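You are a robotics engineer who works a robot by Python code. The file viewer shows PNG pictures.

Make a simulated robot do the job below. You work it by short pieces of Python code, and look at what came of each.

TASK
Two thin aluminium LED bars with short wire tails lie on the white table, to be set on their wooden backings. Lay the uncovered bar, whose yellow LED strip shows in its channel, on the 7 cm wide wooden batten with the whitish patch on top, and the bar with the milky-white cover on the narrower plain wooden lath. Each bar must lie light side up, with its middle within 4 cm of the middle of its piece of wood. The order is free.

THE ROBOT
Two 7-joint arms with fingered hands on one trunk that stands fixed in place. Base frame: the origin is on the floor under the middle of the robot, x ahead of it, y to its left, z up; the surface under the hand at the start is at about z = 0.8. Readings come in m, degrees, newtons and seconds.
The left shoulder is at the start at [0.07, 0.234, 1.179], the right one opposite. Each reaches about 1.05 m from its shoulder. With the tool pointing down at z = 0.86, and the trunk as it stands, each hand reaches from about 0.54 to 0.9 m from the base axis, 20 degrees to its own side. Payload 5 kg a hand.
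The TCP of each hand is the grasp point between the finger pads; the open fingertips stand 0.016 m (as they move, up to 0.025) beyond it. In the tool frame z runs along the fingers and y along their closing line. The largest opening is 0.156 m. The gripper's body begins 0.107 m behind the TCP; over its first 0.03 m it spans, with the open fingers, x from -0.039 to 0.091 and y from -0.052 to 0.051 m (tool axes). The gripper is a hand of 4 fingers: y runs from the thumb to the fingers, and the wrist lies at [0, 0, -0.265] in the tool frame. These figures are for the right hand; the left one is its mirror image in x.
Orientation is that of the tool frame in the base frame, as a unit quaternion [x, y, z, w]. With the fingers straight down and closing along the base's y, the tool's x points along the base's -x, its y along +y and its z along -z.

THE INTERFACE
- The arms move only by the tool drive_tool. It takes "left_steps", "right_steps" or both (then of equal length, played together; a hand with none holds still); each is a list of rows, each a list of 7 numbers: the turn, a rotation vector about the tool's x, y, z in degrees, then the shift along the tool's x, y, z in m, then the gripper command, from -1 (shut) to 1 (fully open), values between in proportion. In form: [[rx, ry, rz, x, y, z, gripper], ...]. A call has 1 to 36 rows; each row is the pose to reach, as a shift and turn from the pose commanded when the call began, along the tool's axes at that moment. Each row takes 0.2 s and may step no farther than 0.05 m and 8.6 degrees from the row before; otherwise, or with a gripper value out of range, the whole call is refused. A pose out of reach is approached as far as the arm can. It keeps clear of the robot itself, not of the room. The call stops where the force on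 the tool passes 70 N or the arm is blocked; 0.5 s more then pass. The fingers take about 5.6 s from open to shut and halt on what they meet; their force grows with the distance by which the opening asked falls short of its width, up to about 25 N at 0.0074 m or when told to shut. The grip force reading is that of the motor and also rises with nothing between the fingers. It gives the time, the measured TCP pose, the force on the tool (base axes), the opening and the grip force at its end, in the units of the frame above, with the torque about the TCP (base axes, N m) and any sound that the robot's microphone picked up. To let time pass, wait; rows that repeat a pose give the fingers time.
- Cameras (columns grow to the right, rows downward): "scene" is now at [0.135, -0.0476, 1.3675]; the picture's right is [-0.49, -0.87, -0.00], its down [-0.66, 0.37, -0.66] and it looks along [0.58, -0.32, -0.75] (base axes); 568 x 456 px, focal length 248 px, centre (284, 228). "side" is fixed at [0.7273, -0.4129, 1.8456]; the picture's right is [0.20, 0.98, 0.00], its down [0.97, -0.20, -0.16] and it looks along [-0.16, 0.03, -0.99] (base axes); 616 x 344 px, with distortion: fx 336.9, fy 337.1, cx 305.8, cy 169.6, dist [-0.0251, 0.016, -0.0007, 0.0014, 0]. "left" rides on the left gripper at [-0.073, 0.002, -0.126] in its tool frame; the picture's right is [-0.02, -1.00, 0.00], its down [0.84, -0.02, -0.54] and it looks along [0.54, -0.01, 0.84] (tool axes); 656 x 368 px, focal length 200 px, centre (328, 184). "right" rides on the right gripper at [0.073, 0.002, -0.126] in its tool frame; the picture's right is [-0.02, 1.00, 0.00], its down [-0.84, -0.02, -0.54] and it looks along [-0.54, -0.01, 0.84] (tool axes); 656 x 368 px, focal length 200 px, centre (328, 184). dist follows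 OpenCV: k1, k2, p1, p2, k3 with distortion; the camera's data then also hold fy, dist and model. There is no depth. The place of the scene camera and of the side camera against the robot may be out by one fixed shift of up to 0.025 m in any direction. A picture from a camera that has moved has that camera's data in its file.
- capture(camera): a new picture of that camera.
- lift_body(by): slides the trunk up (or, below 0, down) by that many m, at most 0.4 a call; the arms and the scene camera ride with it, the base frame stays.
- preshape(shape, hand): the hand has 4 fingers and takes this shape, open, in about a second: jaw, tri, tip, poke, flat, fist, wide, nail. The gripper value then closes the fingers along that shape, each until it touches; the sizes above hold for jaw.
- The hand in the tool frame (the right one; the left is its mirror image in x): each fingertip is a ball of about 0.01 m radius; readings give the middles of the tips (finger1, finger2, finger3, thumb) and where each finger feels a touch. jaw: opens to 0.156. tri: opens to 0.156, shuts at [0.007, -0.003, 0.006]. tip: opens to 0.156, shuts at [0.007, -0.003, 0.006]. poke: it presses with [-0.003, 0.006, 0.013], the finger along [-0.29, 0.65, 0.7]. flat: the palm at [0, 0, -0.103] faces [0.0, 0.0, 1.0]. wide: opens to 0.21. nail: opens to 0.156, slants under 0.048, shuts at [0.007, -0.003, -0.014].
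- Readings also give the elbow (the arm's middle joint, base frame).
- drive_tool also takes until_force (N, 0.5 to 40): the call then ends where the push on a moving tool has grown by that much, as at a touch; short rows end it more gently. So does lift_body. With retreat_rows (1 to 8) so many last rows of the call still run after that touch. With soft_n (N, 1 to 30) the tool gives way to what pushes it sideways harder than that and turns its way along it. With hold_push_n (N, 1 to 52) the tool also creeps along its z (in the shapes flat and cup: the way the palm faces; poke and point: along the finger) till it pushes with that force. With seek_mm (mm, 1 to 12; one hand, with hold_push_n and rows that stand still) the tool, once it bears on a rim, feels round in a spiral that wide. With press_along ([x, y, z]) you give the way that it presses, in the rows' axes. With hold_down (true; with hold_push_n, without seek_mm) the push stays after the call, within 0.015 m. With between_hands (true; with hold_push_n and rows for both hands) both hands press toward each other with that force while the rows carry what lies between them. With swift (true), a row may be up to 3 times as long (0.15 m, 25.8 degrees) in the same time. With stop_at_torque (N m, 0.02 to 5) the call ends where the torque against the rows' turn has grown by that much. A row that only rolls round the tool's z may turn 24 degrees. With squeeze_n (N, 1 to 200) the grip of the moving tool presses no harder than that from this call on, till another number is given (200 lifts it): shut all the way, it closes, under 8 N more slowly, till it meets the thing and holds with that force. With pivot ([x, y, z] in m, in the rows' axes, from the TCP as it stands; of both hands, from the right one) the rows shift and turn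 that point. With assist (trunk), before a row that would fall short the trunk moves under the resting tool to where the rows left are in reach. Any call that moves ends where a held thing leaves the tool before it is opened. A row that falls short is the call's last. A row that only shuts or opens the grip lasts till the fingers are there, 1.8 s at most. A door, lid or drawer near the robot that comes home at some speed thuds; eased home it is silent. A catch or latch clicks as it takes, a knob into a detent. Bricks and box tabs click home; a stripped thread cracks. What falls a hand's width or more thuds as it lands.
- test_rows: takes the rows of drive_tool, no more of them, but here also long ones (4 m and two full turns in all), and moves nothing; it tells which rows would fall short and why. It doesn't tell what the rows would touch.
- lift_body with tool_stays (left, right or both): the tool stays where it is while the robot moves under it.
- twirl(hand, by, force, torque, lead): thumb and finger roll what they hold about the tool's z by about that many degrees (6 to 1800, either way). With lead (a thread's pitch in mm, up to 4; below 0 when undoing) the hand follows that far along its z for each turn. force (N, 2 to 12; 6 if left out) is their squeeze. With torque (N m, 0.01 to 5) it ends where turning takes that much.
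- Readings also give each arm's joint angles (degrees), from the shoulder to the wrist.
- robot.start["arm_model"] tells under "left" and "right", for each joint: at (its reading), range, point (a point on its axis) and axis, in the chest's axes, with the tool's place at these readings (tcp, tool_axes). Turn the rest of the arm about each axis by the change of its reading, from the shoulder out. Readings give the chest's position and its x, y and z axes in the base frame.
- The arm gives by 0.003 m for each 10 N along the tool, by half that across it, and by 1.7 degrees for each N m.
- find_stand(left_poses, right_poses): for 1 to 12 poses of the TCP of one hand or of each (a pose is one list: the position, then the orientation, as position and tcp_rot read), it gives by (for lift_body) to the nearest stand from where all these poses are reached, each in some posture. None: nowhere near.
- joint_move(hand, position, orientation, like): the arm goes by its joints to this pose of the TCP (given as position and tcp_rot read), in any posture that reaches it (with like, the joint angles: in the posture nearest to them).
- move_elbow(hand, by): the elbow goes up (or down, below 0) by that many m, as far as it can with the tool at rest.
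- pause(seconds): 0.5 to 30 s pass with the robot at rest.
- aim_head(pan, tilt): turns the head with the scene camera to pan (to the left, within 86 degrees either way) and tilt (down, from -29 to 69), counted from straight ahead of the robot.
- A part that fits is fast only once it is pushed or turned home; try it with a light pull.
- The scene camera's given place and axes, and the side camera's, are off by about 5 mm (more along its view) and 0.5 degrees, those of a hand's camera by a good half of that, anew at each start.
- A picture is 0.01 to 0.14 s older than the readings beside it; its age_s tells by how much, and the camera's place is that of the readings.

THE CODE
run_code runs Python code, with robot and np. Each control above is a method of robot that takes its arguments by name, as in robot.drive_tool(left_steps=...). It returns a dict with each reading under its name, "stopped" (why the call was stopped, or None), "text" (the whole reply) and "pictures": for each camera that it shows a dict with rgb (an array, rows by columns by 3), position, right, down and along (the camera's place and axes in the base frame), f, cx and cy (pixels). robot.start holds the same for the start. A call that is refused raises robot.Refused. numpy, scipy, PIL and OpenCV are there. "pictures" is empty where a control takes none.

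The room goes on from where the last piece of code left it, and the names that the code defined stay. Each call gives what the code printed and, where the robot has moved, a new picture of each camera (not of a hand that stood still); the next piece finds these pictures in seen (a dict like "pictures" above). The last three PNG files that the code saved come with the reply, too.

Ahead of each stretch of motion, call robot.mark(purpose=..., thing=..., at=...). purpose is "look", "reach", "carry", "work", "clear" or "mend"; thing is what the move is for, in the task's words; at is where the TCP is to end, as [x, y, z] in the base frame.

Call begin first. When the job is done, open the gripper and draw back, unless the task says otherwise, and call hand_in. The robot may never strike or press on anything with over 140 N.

Request:
begin()

```text
The code runs in /workdir/runs/start0.
t: 0.0
left_position: [0.4461, -0.0734, 1.0444]
left_tcp_rot: [0.0, 1.0, -0.001, -0.001]
left_contact_force: [-1.2, -0.2, -0.2]
left_torque: [0.0, 0.03, -0.01]
left_gripper_width: 0.1558
left_grip_force: 0.1
left_shape: jaw
left_fingertips: [[-0.022, 0.088, 0.0056], [0.022, 0.0876, 0.0065], [0.023, -0.0876, 0.0066], [-0.0219, -0.0875, 0.0058]]
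left_joint angles: [88.8, 20.6, -72.1, 100.4, -87.9, 107.4, -10.0]
left_elbow: [0.412, 0.3301, 1.1811]
right_position: [0.4967, -0.5493, 1.0069]
right_tcp_rot: [-0.001, 1.0, 0.0, 0.001]
right_contact_force: [1.0, -0.2, 0.2]
right_torque: [0.0, -0.04, 0.03]
right_gripper_width: 0.1559
right_grip_force: 0.0
right_shape: jaw
right_fingertips: [[0.0217, 0.0869, 0.0058], [-0.0221, 0.0872, 0.0064], [-0.0223, -0.0866, 0.0066], [0.0217, -0.0869, 0.0063]]
right_joint angles: [5.6, 123.4, -21.7, 94.9, -56.9, 74.8, 82.1]
right_elbow: [0.0838, -0.5328, 1.3675]
trunk travel left (down, up): [-0.565, 0.375]
chest position: [0.0011, -0.0002, 1.1786]
chest axes: [[1.0, 0.0004, -0.0001], [-0.0004, 1.0, 0.0002], [0.0001, -0.0002, 1.0]]
head pan, tilt: [-29.2, 48.6]
at 0 s; pictures: scene, right, left, side
```

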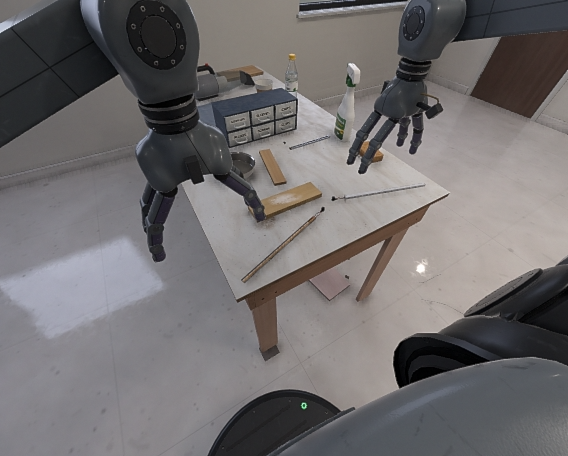

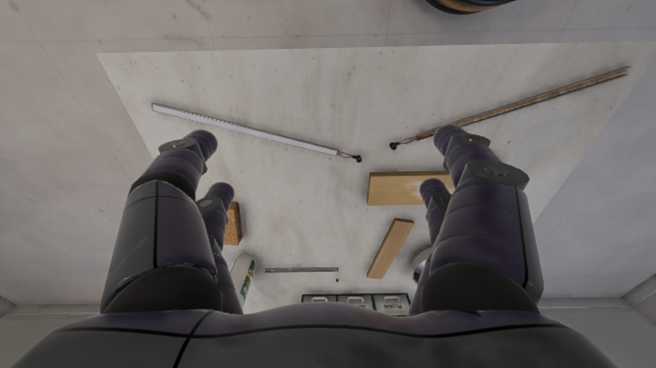

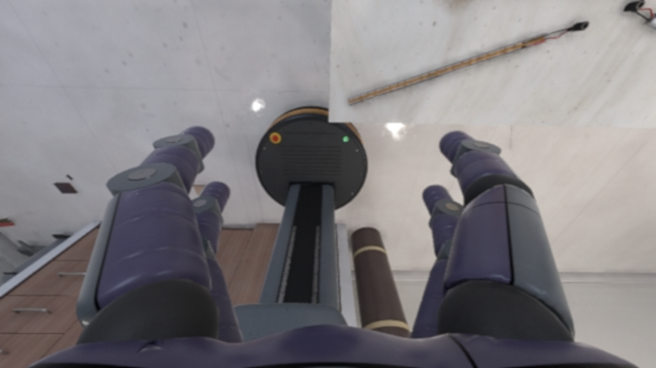

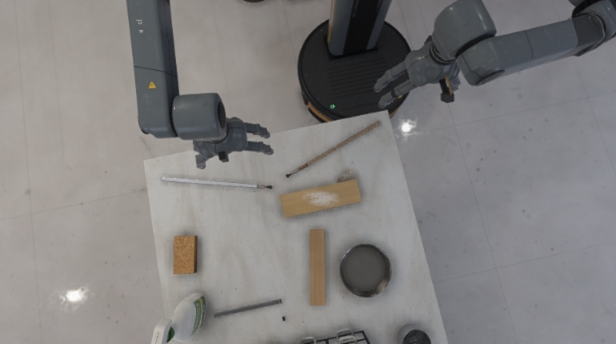

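```python
import cv2
from PIL import Image
S=robot.start
print(S.keys())
P=S['pictures']
for k,p in P.items():
    print(k,{a:(b if a!='rgb' else b.shape) for a,b in p.items()})
def crop(p,box,s,name):
    im=Image.fromarray(p['rgb']).crop(box)
    im=im.resize((im.width*s,im.height*s),Image.BICUBIC); im.save(name)
crop(P['side'],(140,100,440,344),5,'a.png')
crop(P['scene'],(210,110,460,310),6,'b.png')
crop(P['right'],(0,0,656,368),2,'c.png')
print(S['arm_model'])
```

```text
dict_keys(['stopped', 'text', 't', 'left_position', 'left_tcp_rot', 'left_contact_force', 'left_torque', 'left_gripper_width', 'left_grip_force', 'left_shape', 'left_fingertips', 'left_joint angles', 'left_elbow', 'right_position', 'right_tcp_rot', 'right_contact_force', 'right_torque', 'right_gripper_width', 'right_grip_force', 'right_shape', 'right_fingertips', 'right_joint angles', 'right_elbow', 'trunk travel left (down, up)', 'chest position', 'chest axes', 'head pan, tilt', 'pictures', 'arm_model'])
scene {'position': array([ 0.135 , -0.0476,  1.3675]), 'right': array([-4.871e-01, -8.733e-01, -1.000e-04]), 'down': array([-0.6557,  0.3658, -0.6605]), 'along': array([ 0.5769, -0.3217, -0.7508]), 'f': 248.2, 'cx': 284.0, 'cy': 228.0, 'age_s': 0.047, 'rgb': (456, 568, 3)}
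right {'position': array([ 0.4245, -0.5483,  1.132 ]), 'right': array([2.170e-02, 9.997e-01, 2.000e-04]), 'down': array([ 0.8382, -0.0182,  0.545 ]), 'along': array([ 0.5449, -0.0116, -0.8385]), 'f': 199.6, 'cx': 328.0, 'cy': 184.0, 'age_s': 0.053, 'rgb': (368, 656, 3)}
left {'position': array([ 0.5191, -0.074 ,  1.1696]), 'right': array([ 2.400e-02, -9.997e-01, -9.000e-04]), 'down': array([-0.839 , -0.0206,  0.5438]), 'along': array([-0.5436, -0.0123, -0.8392]), 'f': 199.6, 'cx': 328.0, 'cy': 184.0, 'age_s': 0.033, 'rgb': (368, 656, 3)}
side {'position': array([ 0.7273, -0.4129,  1.8456]), 'right': array([0.201 , 0.9796, 0.    ]), 'down': array([ 0.9667, -0.1984, -0.1616]), 'along': array([-0.1583,  0.0325, -0.9868]), 'f': 336.9, 'cx': 305.8, 'cy': 169.6, 'fy': 337.1, 'dist': array([-0.0251,  0.016 , -0.0007,  0.0014,  0.    ]), 'model': 'radial', 'age_s': 0.092, 'rgb': (344, 616, 3)}
{'left': {'at': [88.83, 20.65, -72.15, 100.44, -87.89, 107.37, -10.04], 'range': [[-66.0, 170.0], [-23.0, 147.0], [-147.0, 147.0], [2.0, 144.0], [-164.0, 164.0], [-115.0, 115.0], [-172.0, 172.0]], 'point': [[0.0698, 0.1573, 0.0001], [0.0698, 0.2339, 0.0], [0.1685, 0.271, -0.002], [0.4098, 0.3285, 0.0032], [0.4646, 0.2075, 0.0447], [0.4456, -0.0744, 0.1304], [0.4457, -0.0744, 0.0754]], 'axis': [[0.0, -1.0, 0.0002], [0.0203, 0.0002, 0.9998], [-0.9356, -0.3526, 0.0191], [0.0887, -0.2871, -0.9538], [-0.1665, 0.9398, -0.2984], [0.9846, 0.1746, 0.0004], [-0.0004, -0.0002, 1.0]], 'slides': [False, False, False, False, False, False, False], 'tcp': [0.4457, -0.0744, -0.1342], 'tool_axes': [[-1.0, -0.0003, -0.0004], [-0.0003, 1.0, 0.0002], [0.0004, 0.0002, -1.0]]}, 'right': {'at': [5.64, 123.39, -21.68, 94.88, -56.86, 74.83, 82.12], 'range': [[-66.0, 170.0], [-23.0, 147.0], [-147.0, 147.0], [2.0, 144.0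], [-164.0, 164.0], [-115.0, 115.0], [-172.0, 172.0]], 'point': [[0.0698, -0.1567, 0.0001], [0.0698, -0.2333, 0.0001], [0.0641, -0.3213, 0.0579], [0.0821, -0.5333, 0.1856], [0.2124, -0.579, 0.1676], [0.4964, -0.5496, 0.0926], [0.4964, -0.5496, 0.0376]], 'axis': [[0.0, -1.0, 0.0002], [-0.9951, 0.0, -0.0985], [-0.0542, -0.8348, 0.5479], [0.2912, 0.5116, 0.8083], [0.9563, -0.1316, -0.2612], [0.1364, 0.9907, 0.0001], [0.0005, 0.0001, -1.0]], 'slides': [False, False, False, False, False, False, False], 'tcp': [0.4965, -0.5496, -0.1721], 'tool_axes': [[-1.0, -0.0007, -0.0005], [-0.0007, 1.0, 0.0001], [0.0005, 0.0001, -1.0]]}}
at 0 s; pictures: a.png, b.png, c.png
```

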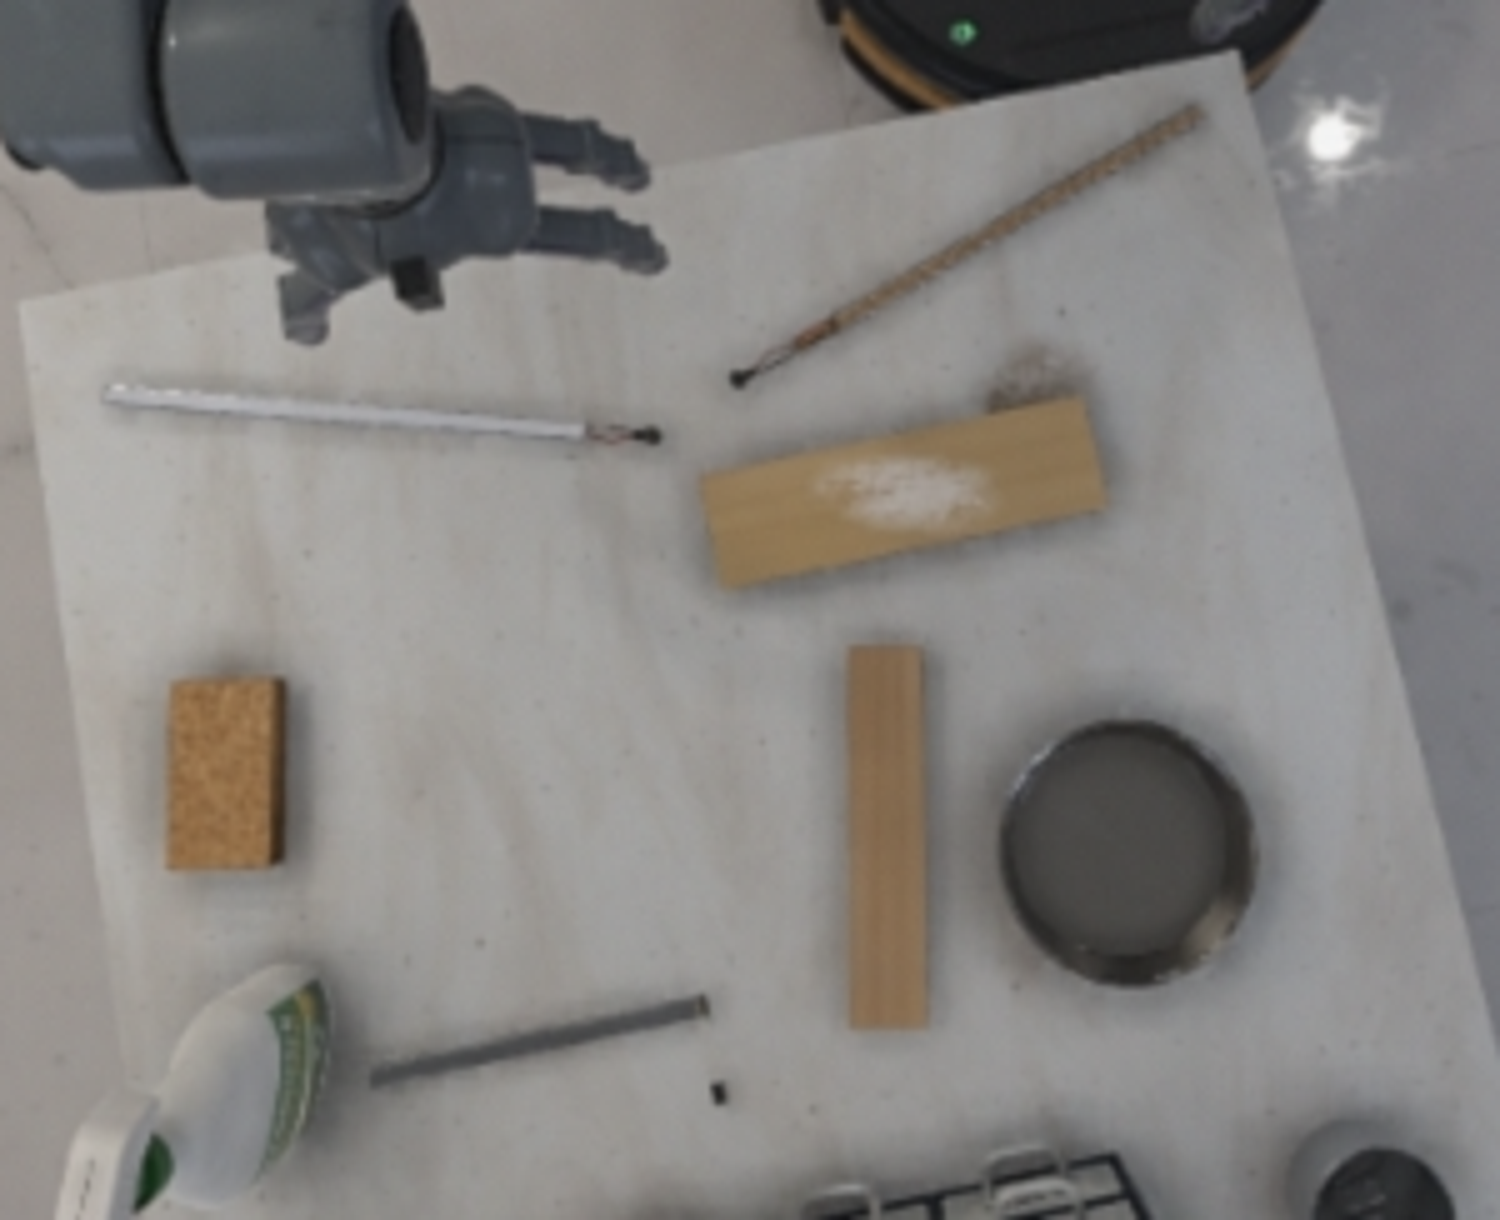

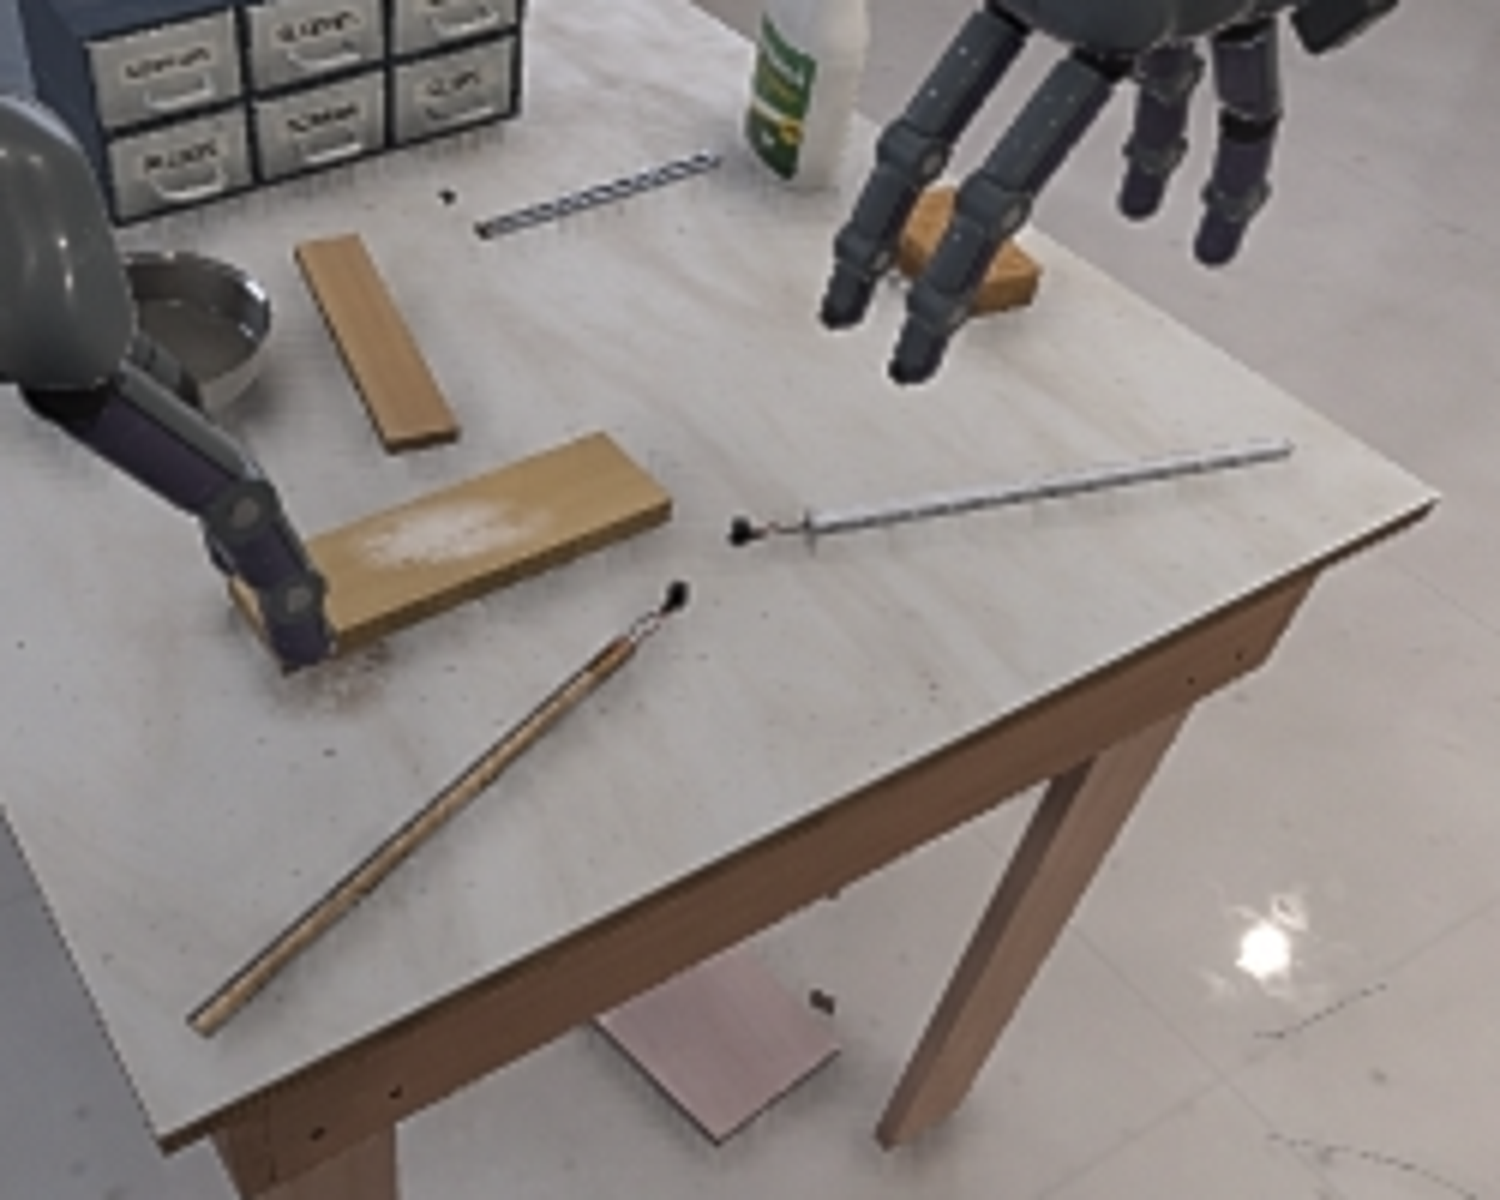

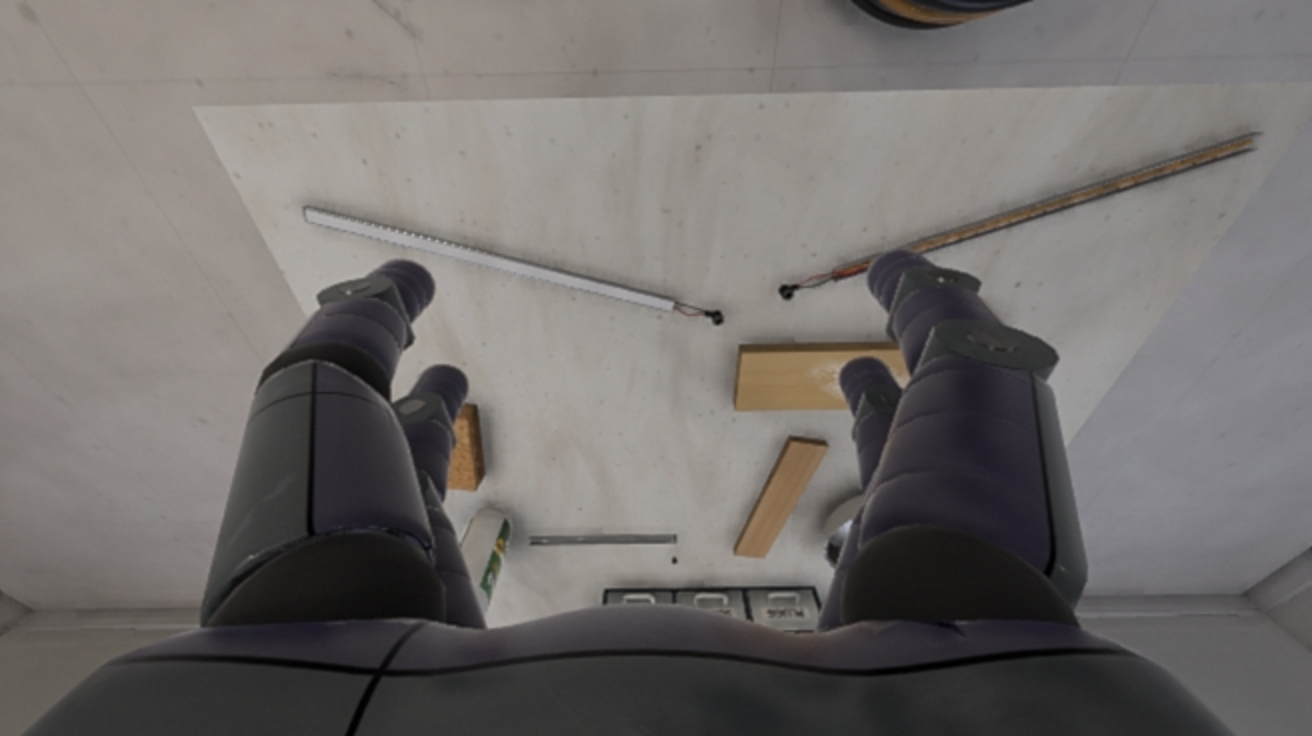

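```python
crop(P['right'],(130,80,420,220),6,'a.png')
crop(P['right'],(360,50,656,290),5,'b.png')
crop(P['left'],(320,0,656,140),5,'c.png')
```

```text
at 0 s; pictures: a.png, b.png, c.png
```

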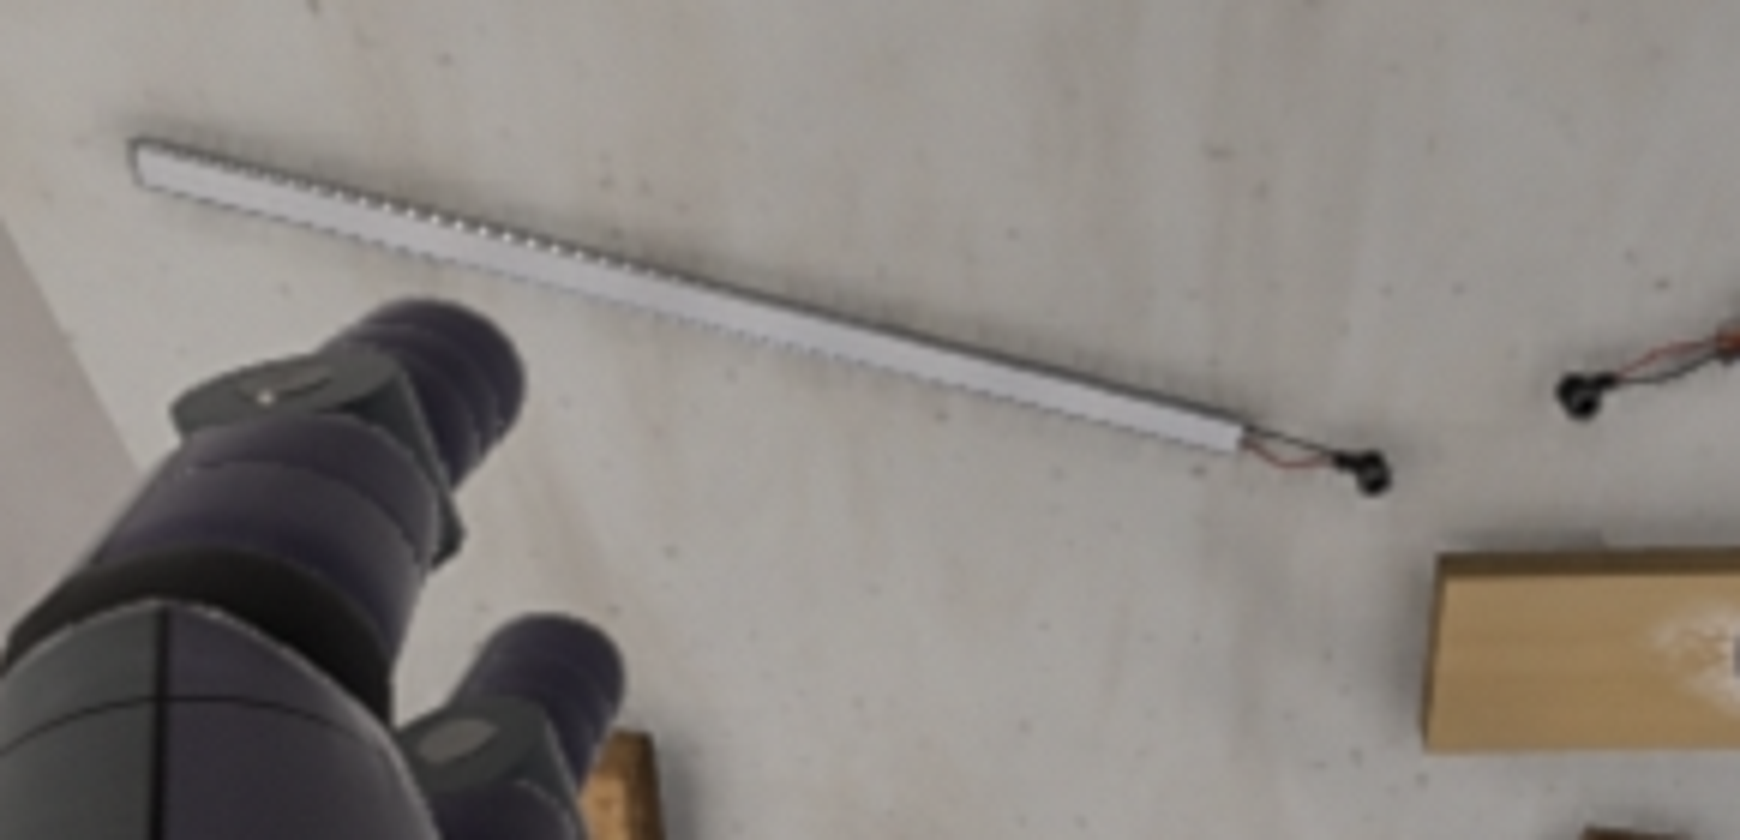

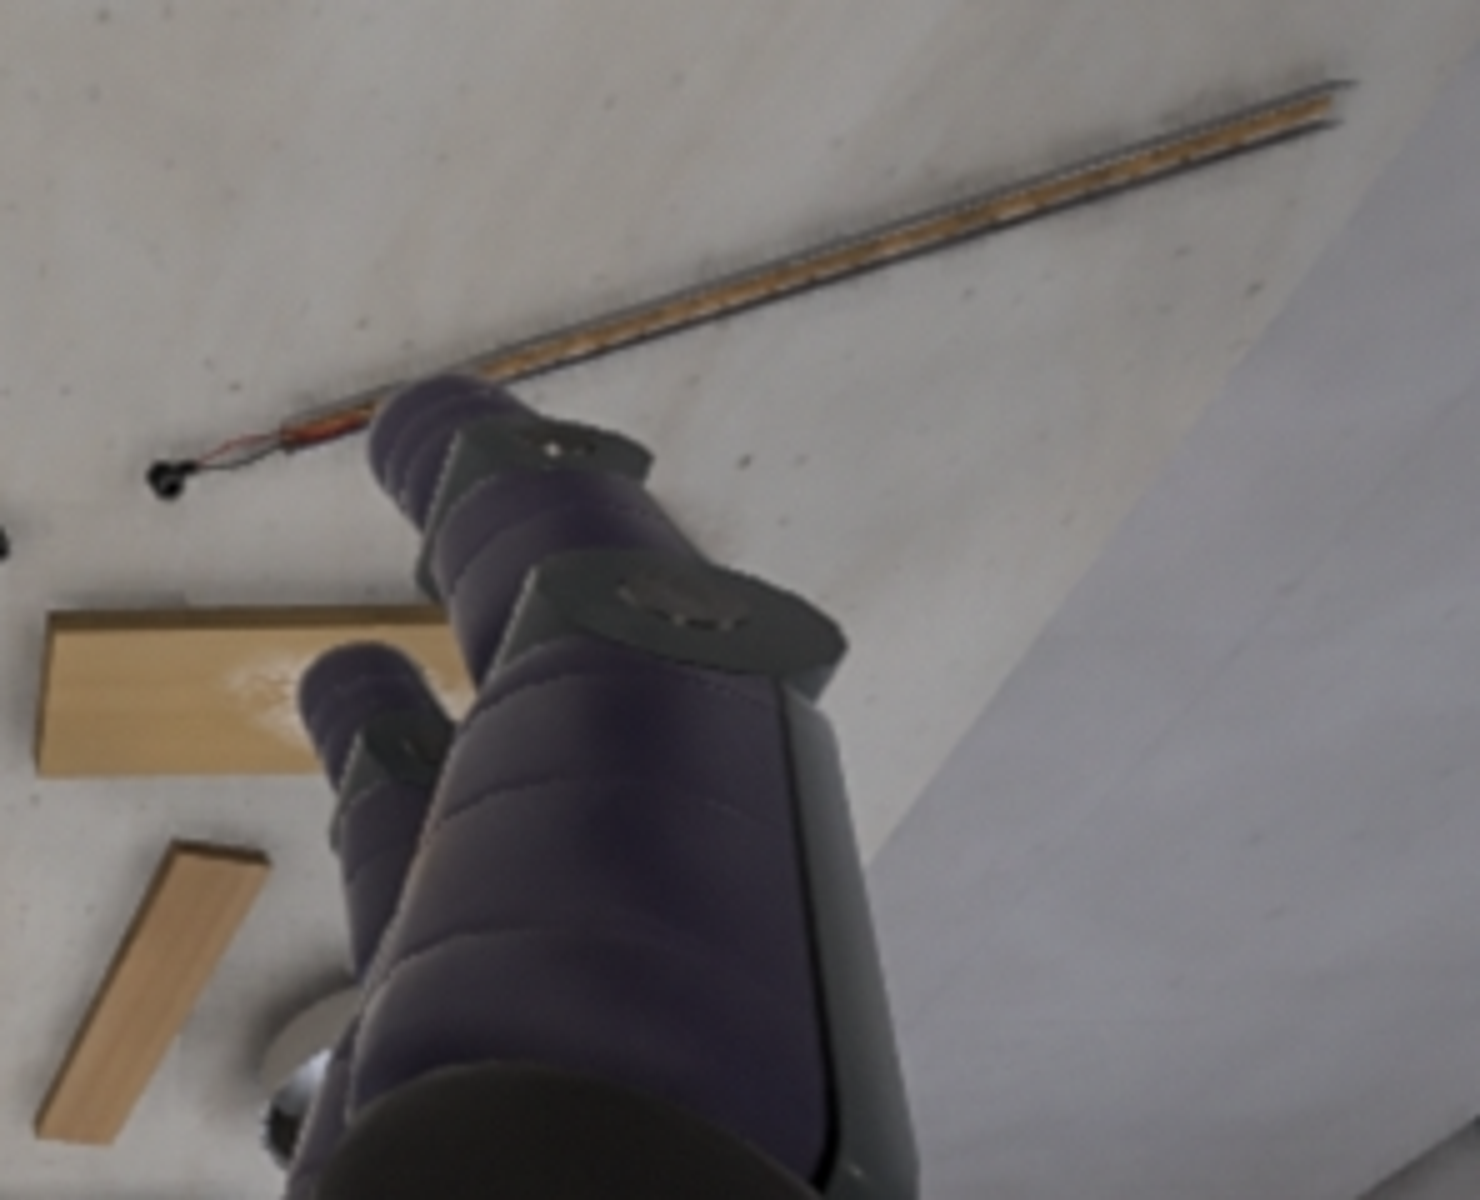

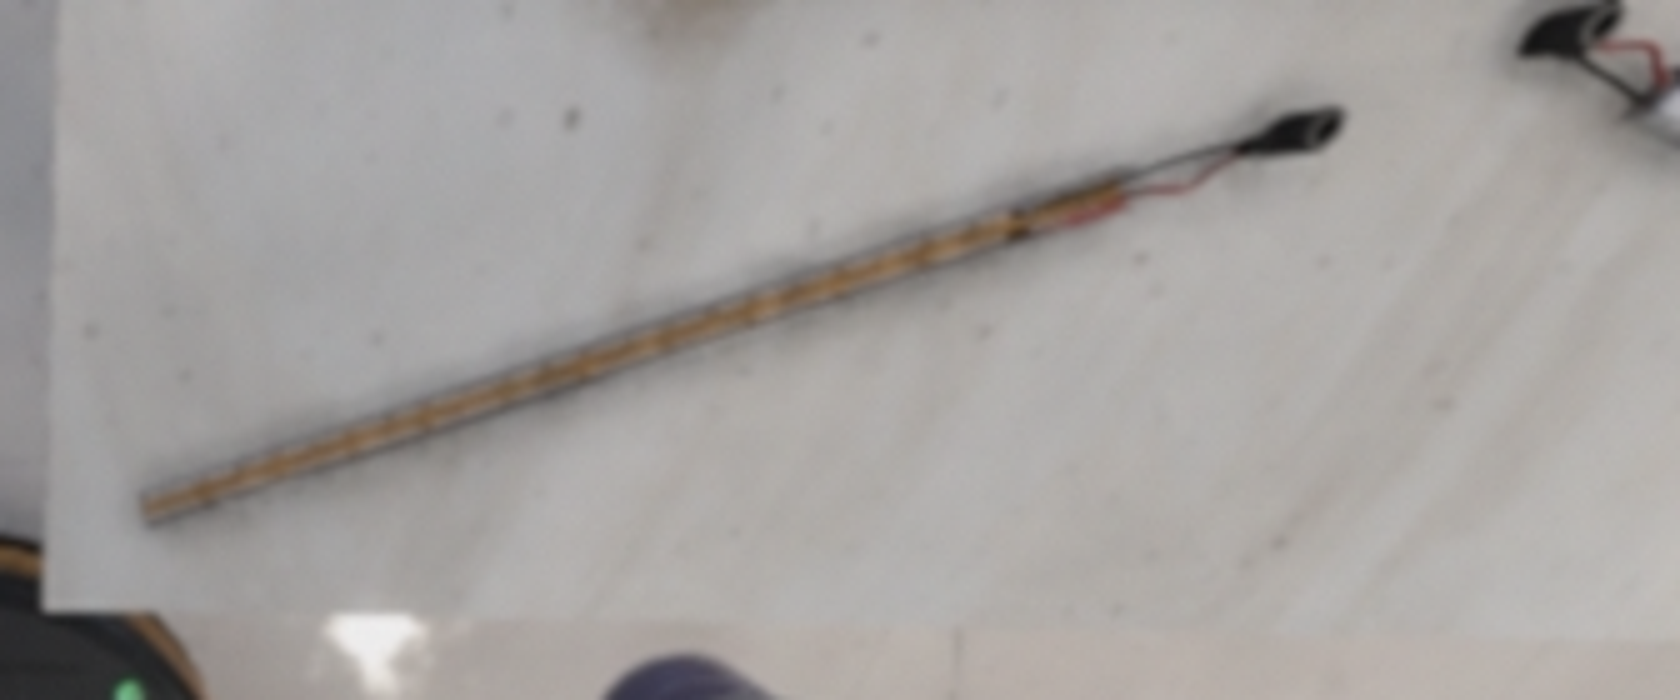

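```python
np.set_printoptions(precision=4,suppress=True,linewidth=160)
def ray(p,uv):
    u,v=uv
    if 'dist' in p and p['dist'] is not None:
        K=np.array([[p['f'],0,p['cx']],[0,p['fy'],p['cy']],[0,0,1]])
        x,y=cv2.undistortPoints(np.array([[[u,v]]],float),K,np.array(p['dist']))[0,0]
    else:
        x,y=(u-p['cx'])/p['f'],(v-p['cy'])/p['f']
    d=x*p['right']+y*p['down']+p['along']
    return np.array(p['position']),d/np.linalg.norm(d)
def onz(p,uv,z):
    o,d=ray(p,uv); return o+d*(z-o[2])/d[2]
def proj(p,X):
    X=np.atleast_2d(X)-p['position']
    c=np.stack([X@p['right'],X@p['down'],X@p['along']],1)
    if 'dist' in p and p['dist'] is not None:
        K=np.array([[p['f'],0,p['cx']],[0,p['fy'],p['cy']],[0,0,1]])
        return cv2.projectPoints(c,np.zeros(3),np.zeros(3),K,np.array(p['dist']))[0][:,0]
    return np.stack([p['cx']+p['f']*c[:,0]/c[:,2],p['cy']+p['f']*c[:,1]/c[:,2]],1)
def tri(obs):
    A=np.zeros((3,3));b=np.zeros(3);R=[]
    for p,uv in obs:
        o,d=ray(p,uv);M=np.eye(3)-np.outer(d,d);A+=M;b+=M@o;R.append((M,o))
    X=np.linalg.solve(A,b)
    return X,np.array([np.linalg.norm(M@(X-o)) for M,o in R])
sd=lambda x,y:(140+x/5,100+y/5)
sc=lambda x,y:(210+x/6,110+y/6)
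ra=lambda x,y:(130+x/6,80+y/6)
rb=lambda x,y:(360+x/5,50+y/5)
lf=lambda x,y:(320+x/5,y/5)
pts={
 'Y_far':dict(side=sd(1200,113),scene=sc(198,1028),right=rb(1340,103),left=lf(143,510)),
 'Y_wire':dict(side=sd(798,342),scene=sc(630,642),right=rb(282,437),left=lf(1124,190)),
 'W_far':dict(side=sd(106,394),scene=sc(1290,446),right=ra(135,162)),
 'W_wire':dict(side=sd(586,432),scene=sc(810,520),right=ra(1241,439)),
 'cornerL':dict(side=sd(1238,50),scene=sc(163,1138),left=lf(44,608)),
 'cornerR':dict(side=sd(19,302),scene=sc(1440,497),right=(96.5,53.3)),
 'bat_nr':dict(side=sd(701,477),scene=sc(672,499),right=rb(51,631)),
 'bat_fr':dict(side=sd(723,591),scene=sc(603,430),right=rb(40,777)),
 'lath_nr':dict(side=sd(849,647),scene=sc(459,429),right=rb(178,853)),
 'lath_nl':dict(side=sd(922,647),scene=sc(388,441),right=rb(270,864)),
 'lath_fr':dict(side=sd(851,1028),scene=sc(358,234),right=rb(38,1136)),
 'lath_fl':dict(side=sd(928,1028),scene=sc(296,243),right=rb(110,1144)),
 'speck':dict(side=sd(1062,312),scene=sc(329,752),right=rb(744,461),left=lf(572,118)),
}
for k,o in pts.items():
    X,r=tri([(P[c],uv) for c,uv in o.items()])
    print(k,X,r)
    for c,uv in o.items(): print('    ',c,onz(P[c],uv,0.8))
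    if 'left' in o and 'right' in o: print('    hands',tri([(P[c],o[c]) for c in('left','right')]))
```

```text
Y_far [ 0.4559 -0.1121  0.802 ] [0.0027 0.0059 0.0035 0.0048]
     side [ 0.4574 -0.1136  0.8   ]
     scene [ 0.4633 -0.1104  0.8   ]
     right [ 0.4538 -0.1141  0.8   ]
     left [ 0.4508 -0.1112  0.8   ]
    hands (array([ 0.4523, -0.1116,  0.7987]), array([0.0017, 0.0017]))
Y_wire [ 0.5515 -0.3965  0.8034] [0.0011 0.008  0.0053 0.0041]
     side [ 0.5519 -0.3968  0.8   ]
     scene [ 0.5637 -0.3992  0.8   ]
     right [ 0.5479 -0.3986  0.8   ]
     left [ 0.5478 -0.3974  0.8   ]
    hands (array([ 0.548 , -0.3982,  0.7991]), array([0.0002, 0.0002]))
W_far [ 0.4958 -0.826   0.8061] [0.0033 0.0059 0.0083]
     side [ 0.4969 -0.8306  0.8   ]
     scene [ 0.5066 -0.8364  0.8   ]
     right [ 0.4886 -0.828   0.8   ]
W_wire [ 0.5803 -0.5357  0.8065] [0.0022 0.0068 0.0082]
     side [ 0.5811 -0.5379  0.8   ]
     scene [ 0.5941 -0.5429  0.8   ]
     right [ 0.5743 -0.5355  0.8   ]
cornerL [ 0.4204 -0.0788  0.805 ] [0.0029 0.0011 0.0031]
     side [ 0.4212 -0.0794  0.8   ]
     scene [ 0.424  -0.0785  0.8   ]
     left [ 0.4161 -0.0776  0.8   ]
cornerR [ 0.425  -0.8731  0.801 ] [0.0045 0.0063 0.0091]
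     side [ 0.4271 -0.8774  0.8   ]
     scene [ 0.432  -0.8744  0.8   ]
     right [ 0.4164 -0.8702  0.8   ]
bat_nr [ 0.6243 -0.4718  0.8146] [0.0003 0.0077 0.0079]
     side [ 0.6231 -0.4728  0.8   ]
     scene [ 0.6475 -0.4846  0.8   ]
     right [ 0.624  -0.4709  0.8   ]
bat_fr [ 0.6948 -0.4709  0.8144] [0.0011 0.0076 0.0078]
     side [ 0.6948 -0.4728  0.8   ]
     scene [ 0.7204 -0.4846  0.8   ]
     right [ 0.6965 -0.4688  0.8   ]
lath_nr [ 0.7443 -0.4028  0.8074] [0.0014 0.0079 0.007 ]
     side [ 0.7435 -0.4038  0.8   ]
     scene [ 0.7638 -0.4087  0.8   ]
     right [ 0.7419 -0.4028  0.8   ]
lath_nl [ 0.7531 -0.3598  0.8077] [0.001  0.0087 0.008 ]
     side [ 0.7525 -0.36    0.8   ]
     scene [ 0.7747 -0.3657  0.8   ]
     right [ 0.7496 -0.3599  0.8   ]
lath_fr [ 0.9619 -0.4464  0.8074] [0.0022 0.0092 0.0078]
     side [ 0.9619 -0.448   0.8   ]
     scene [ 0.9893 -0.4546  0.8   ]
     right [ 0.9592 -0.447   0.8   ]
lath_fl [ 0.9711 -0.4034  0.8077] [0.0018 0.0096 0.0083]
     side [ 0.971  -0.4033  0.8   ]
     scene [ 1.     -0.4114  0.8   ]
     right [ 0.968 -0.405  0.8  ]
speck [ 0.5652 -0.2286  0.7982] [0.0014 0.008  0.0049 0.0044]
     side [ 0.5666 -0.2298  0.8   ]
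     scene [ 0.5735 -0.227   0.8   ]
     right [ 0.5601 -0.2354  0.8   ]
     left [ 0.5606 -0.227   0.8   ]
    hands (array([ 0.5619, -0.2297,  0.794 ]), array([0.0006, 0.0006]))
at 0 s; pictures: none, as the robot has not moved
```

```python
from scipy.spatial.transform import Rotation as Rot, Slerp
from scipy.optimize import least_squares
cams=['side','scene','right','left']
def adj(p,d):
    q=dict(p);R=Rot.from_rotvec(d[3:]).as_matrix()
    q['position']=p['position']+d[:3]
    for a in('right','down','along'): q[a]=R@p[a]
    return q
names=list(pts)
X0=np.array([tri([(P[c],uv) for c,uv in pts[k].items()])[0] for k in names])
sig={'side':(0.012,0.5),'scene':(0.012,0.5),'right':(0.003,0.3),'left':(0.003,0.3)}
def res(v):
    r=[];Q={}
    for i,c in enumerate(cams):
        d=v[6*i:6*i+6];Q[c]=adj(P[c],d)
        r+=list(d[:3]/sig[c][0])+list(d[3:]/np.radians(sig[c][1]))
    X=v[24:].reshape(-1,3)
    for k,x in zip(names,X):
        for c,uv in pts[k].items(): r+=list((proj(Q[c],x)[0]-uv)/0.5)
    return np.array(r)
sol=least_squares(res,np.r_[np.zeros(24),X0.ravel()],loss='soft_l1')
Q={c:adj(P[c],sol.x[6*i:6*i+6]) for i,c in enumerate(cams)}
D={c:sol.x[6*i:6*i+6] for i,c in enumerate(cams)}
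for c in cams: print(c,D[c][:3],np.degrees(D[c][3:]))
for k,x in zip(names,sol.x[24:].reshape(-1,3)): print(k,x)
print('rms',np.sqrt(np.mean(res(sol.x)[24:]**2))*0.5)
zt=0.798
for n,uv,z in [('bat_nl',sd(1082,396),0.813),('bat_fl',sd(1107,507),0.813),('bat_nr',sd(701,477),0.813),('bat_fr',sd(723,591),0.813),('plugY',sd(738,378),0.805),('plugW',sd(652,436),0.805),('bowl',sd(1130,853),0.84),('bowl edge',sd(1000,853),0.84),('blk',sd(718,1093),0.8),('bottle',sd(270,1060),0.82)]:
    print(n,onz(Q['side'],uv,z))
print('cab',onz(Q['scene'],sc(118,226),zt),onz(Q['scene'],sc(520,118),zt))
def Rt(yaw,lean=0):
    a=np.radians(yaw);x=np.array([np.cos(a),np.sin(a),0]);z=np.array([0,0,-1.]);y=np.cross(z,x)
    return Rot.from_matrix(np.stack([x,y,z],1))*Rot.from_euler('y',lean,degrees=True)
for nm,p,R in [('Y',[0.503,-0.265,0.80],Rt(288.6)),('bat',[0.657,-0.36,0.815],Rt(270)),('W',[0.533,-0.67,0.8],Rt(253.6)),('lath0',[0.862,-0.405,0.808],Rt(168.6)),('lath-8',[0.862,-0.405,0.808],Rt(168.6,-8)),('lath-12',[0.862,-0.405,0.808],Rt(168.6,-12))]:
    print(nm,R.as_matrix()[:,2],robot.find_stand(right_poses=[list(p)+list(R.as_quat())])['text'])
    R0=Rot.from_quat(S['right_tcp_rot']);p0=np.array(S['right_position'])
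    row=list((R0.inv()*R).as_rotvec(degrees=True))+list(R0.inv().apply(np.array(p)-p0))+[1]
    print('   ',robot.test_rows(right_steps=[row])['text'])
```

```text
side [-0.0025  0.0016 -0.0024] [-0.0234  0.1639 -0.138 ]
scene [-0.0027  0.0016 -0.0024] [ 0.0205  0.5575 -0.3654]
right [-0.0004 -0.0003  0.0015] [ 0.0862 -0.1721  0.276 ]
left [ 0.0007  0.0001 -0.0011] [ 0.0355 -0.0371 -0.0112]
Y_far [ 0.4522 -0.1107  0.7998]
Y_wire [ 0.5485 -0.3964  0.7996]
W_far [ 0.4907 -0.8287  0.7997]
W_wire [ 0.575  -0.535   0.8024]
cornerL [ 0.4158 -0.0775  0.7952]
cornerR [ 0.4186 -0.8779  0.7928]
bat_nr [ 0.6191 -0.4715  0.8111]
bat_fr [ 0.6889 -0.4702  0.8123]
lath_nr [ 0.7383 -0.4025  0.8059]
lath_nl [ 0.747  -0.3595  0.8055]
lath_fr [ 0.9539 -0.4461  0.8066]
lath_fl [ 0.9632 -0.4033  0.8064]
speck [ 0.5619 -0.228   0.7956]
rms 0.18507692822751526
bat_nl [ 0.6178 -0.2306  0.813 ]
bat_fl [ 0.6875 -0.2312  0.813 ]
bat_nr [ 0.619  -0.4705  0.813 ]
bat_fr [ 0.6896 -0.4707  0.813 ]
plugY [ 0.5623 -0.4365  0.805 ]
plugW [ 0.5871 -0.4958  0.805 ]
bowl [ 0.8852 -0.2685  0.84  ]
bowl edge [ 0.8698 -0.3419  0.84  ]
blk [ 0.9756 -0.5313  0.8   ]
bottle [ 0.9013 -0.7803  0.82  ]
cab [ 1.056  -0.3104  0.798 ] [ 1.0492 -0.6348  0.798 ]
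Y [ 0. -0. -1.] by: 0.0
    every row is in reach
right fingertips at the last pose, as now bent (base frame): [[0.428, -0.314, 0.794], [0.414, -0.272, 0.794], [0.579, -0.217, 0.794], [0.593, -0.259, 0.794]]
bat [ 0.  0. -1.] by: 0.0
    every row is in reach
right fingertips at the last pose, as now bent (base frame): [[0.57, -0.383, 0.809], [0.57, -0.339, 0.809], [0.744, -0.339, 0.808], [0.744, -0.383, 0.808]]
W [ 0.  0. -1.] by: -0.1
    every row is in reach
right fingertips at the last pose, as now bent (base frame): [[0.443, -0.667, 0.794], [0.455, -0.625, 0.794], [0.622, -0.674, 0.793], [0.61, -0.716, 0.793]]
lath0 [ 0.  0. -1.] by: None
    right hand would fall short: row 1 (row 1: joint 4 at its end (1 is at the shoulder); short by 0.05 m and 1.0 degrees; no clear posture reaches the last pose from here; it does with the tool turned by [-6.0, -29.0, 0.0] degrees about the base axes; with assist the robot looks for a place from which the rows are in reach)
right fingertips at the last pose, as now bent (base frame): [[0.858, -0.316, 0.801], [0.901, -0.325, 0.801], [0.866, -0.496, 0.801], [0.823, -0.487, 0.801]]
lath-8 [ 0.1364 -0.0275 -0.9903] by: None
    right hand would fall short: row 1 (row 1: joint 4 at its end (1 is at the shoulder); short by 0.005 m and 0.0 degrees; another posture of the arm reaches the last pose; with assist the robot looks for a place from which the rows are in reach)
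right fingertips at the last pose, as now bent (base frame): [[0.859, -0.317, 0.798], [0.901, -0.325, 0.804], [0.867, -0.496, 0.804], [0.824, -0.487, 0.798]]
lath-12 [ 0.2038 -0.0411 -0.9781] by: None
    every row is in reach
right fingertips at the last pose, as now bent (base frame): [[0.859, -0.317, 0.797], [0.901, -0.325, 0.806], [0.867, -0.496, 0.806], [0.825, -0.487, 0.797]]
at 0 s; pictures: scene, side
```

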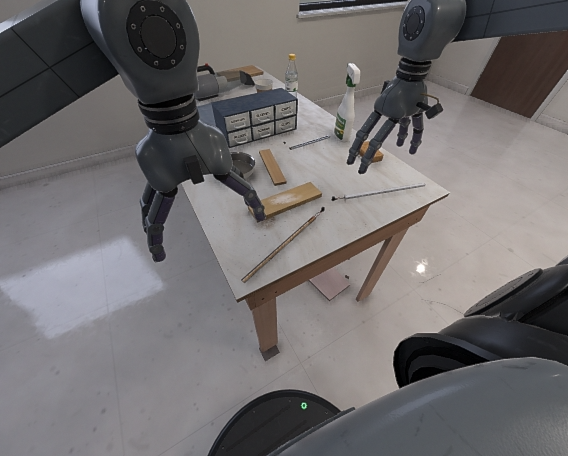

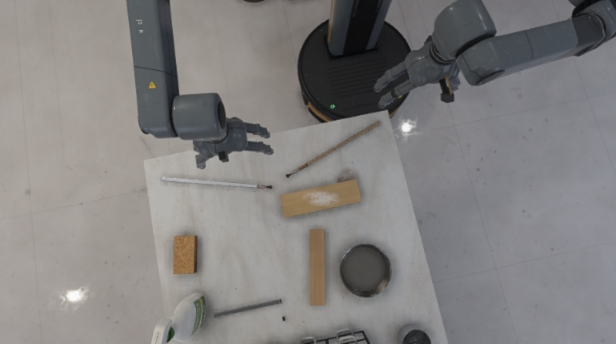

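```python
crop(P['side'],(270,230,410,344),10,'a.png')
crop(P['scene'],(205,85,315,195),12,'b.png')
crop(P['right'],(290,210,440,320),10,'c.png')
```

```text
at 0 s; pictures: a.png, b.png, c.png
```

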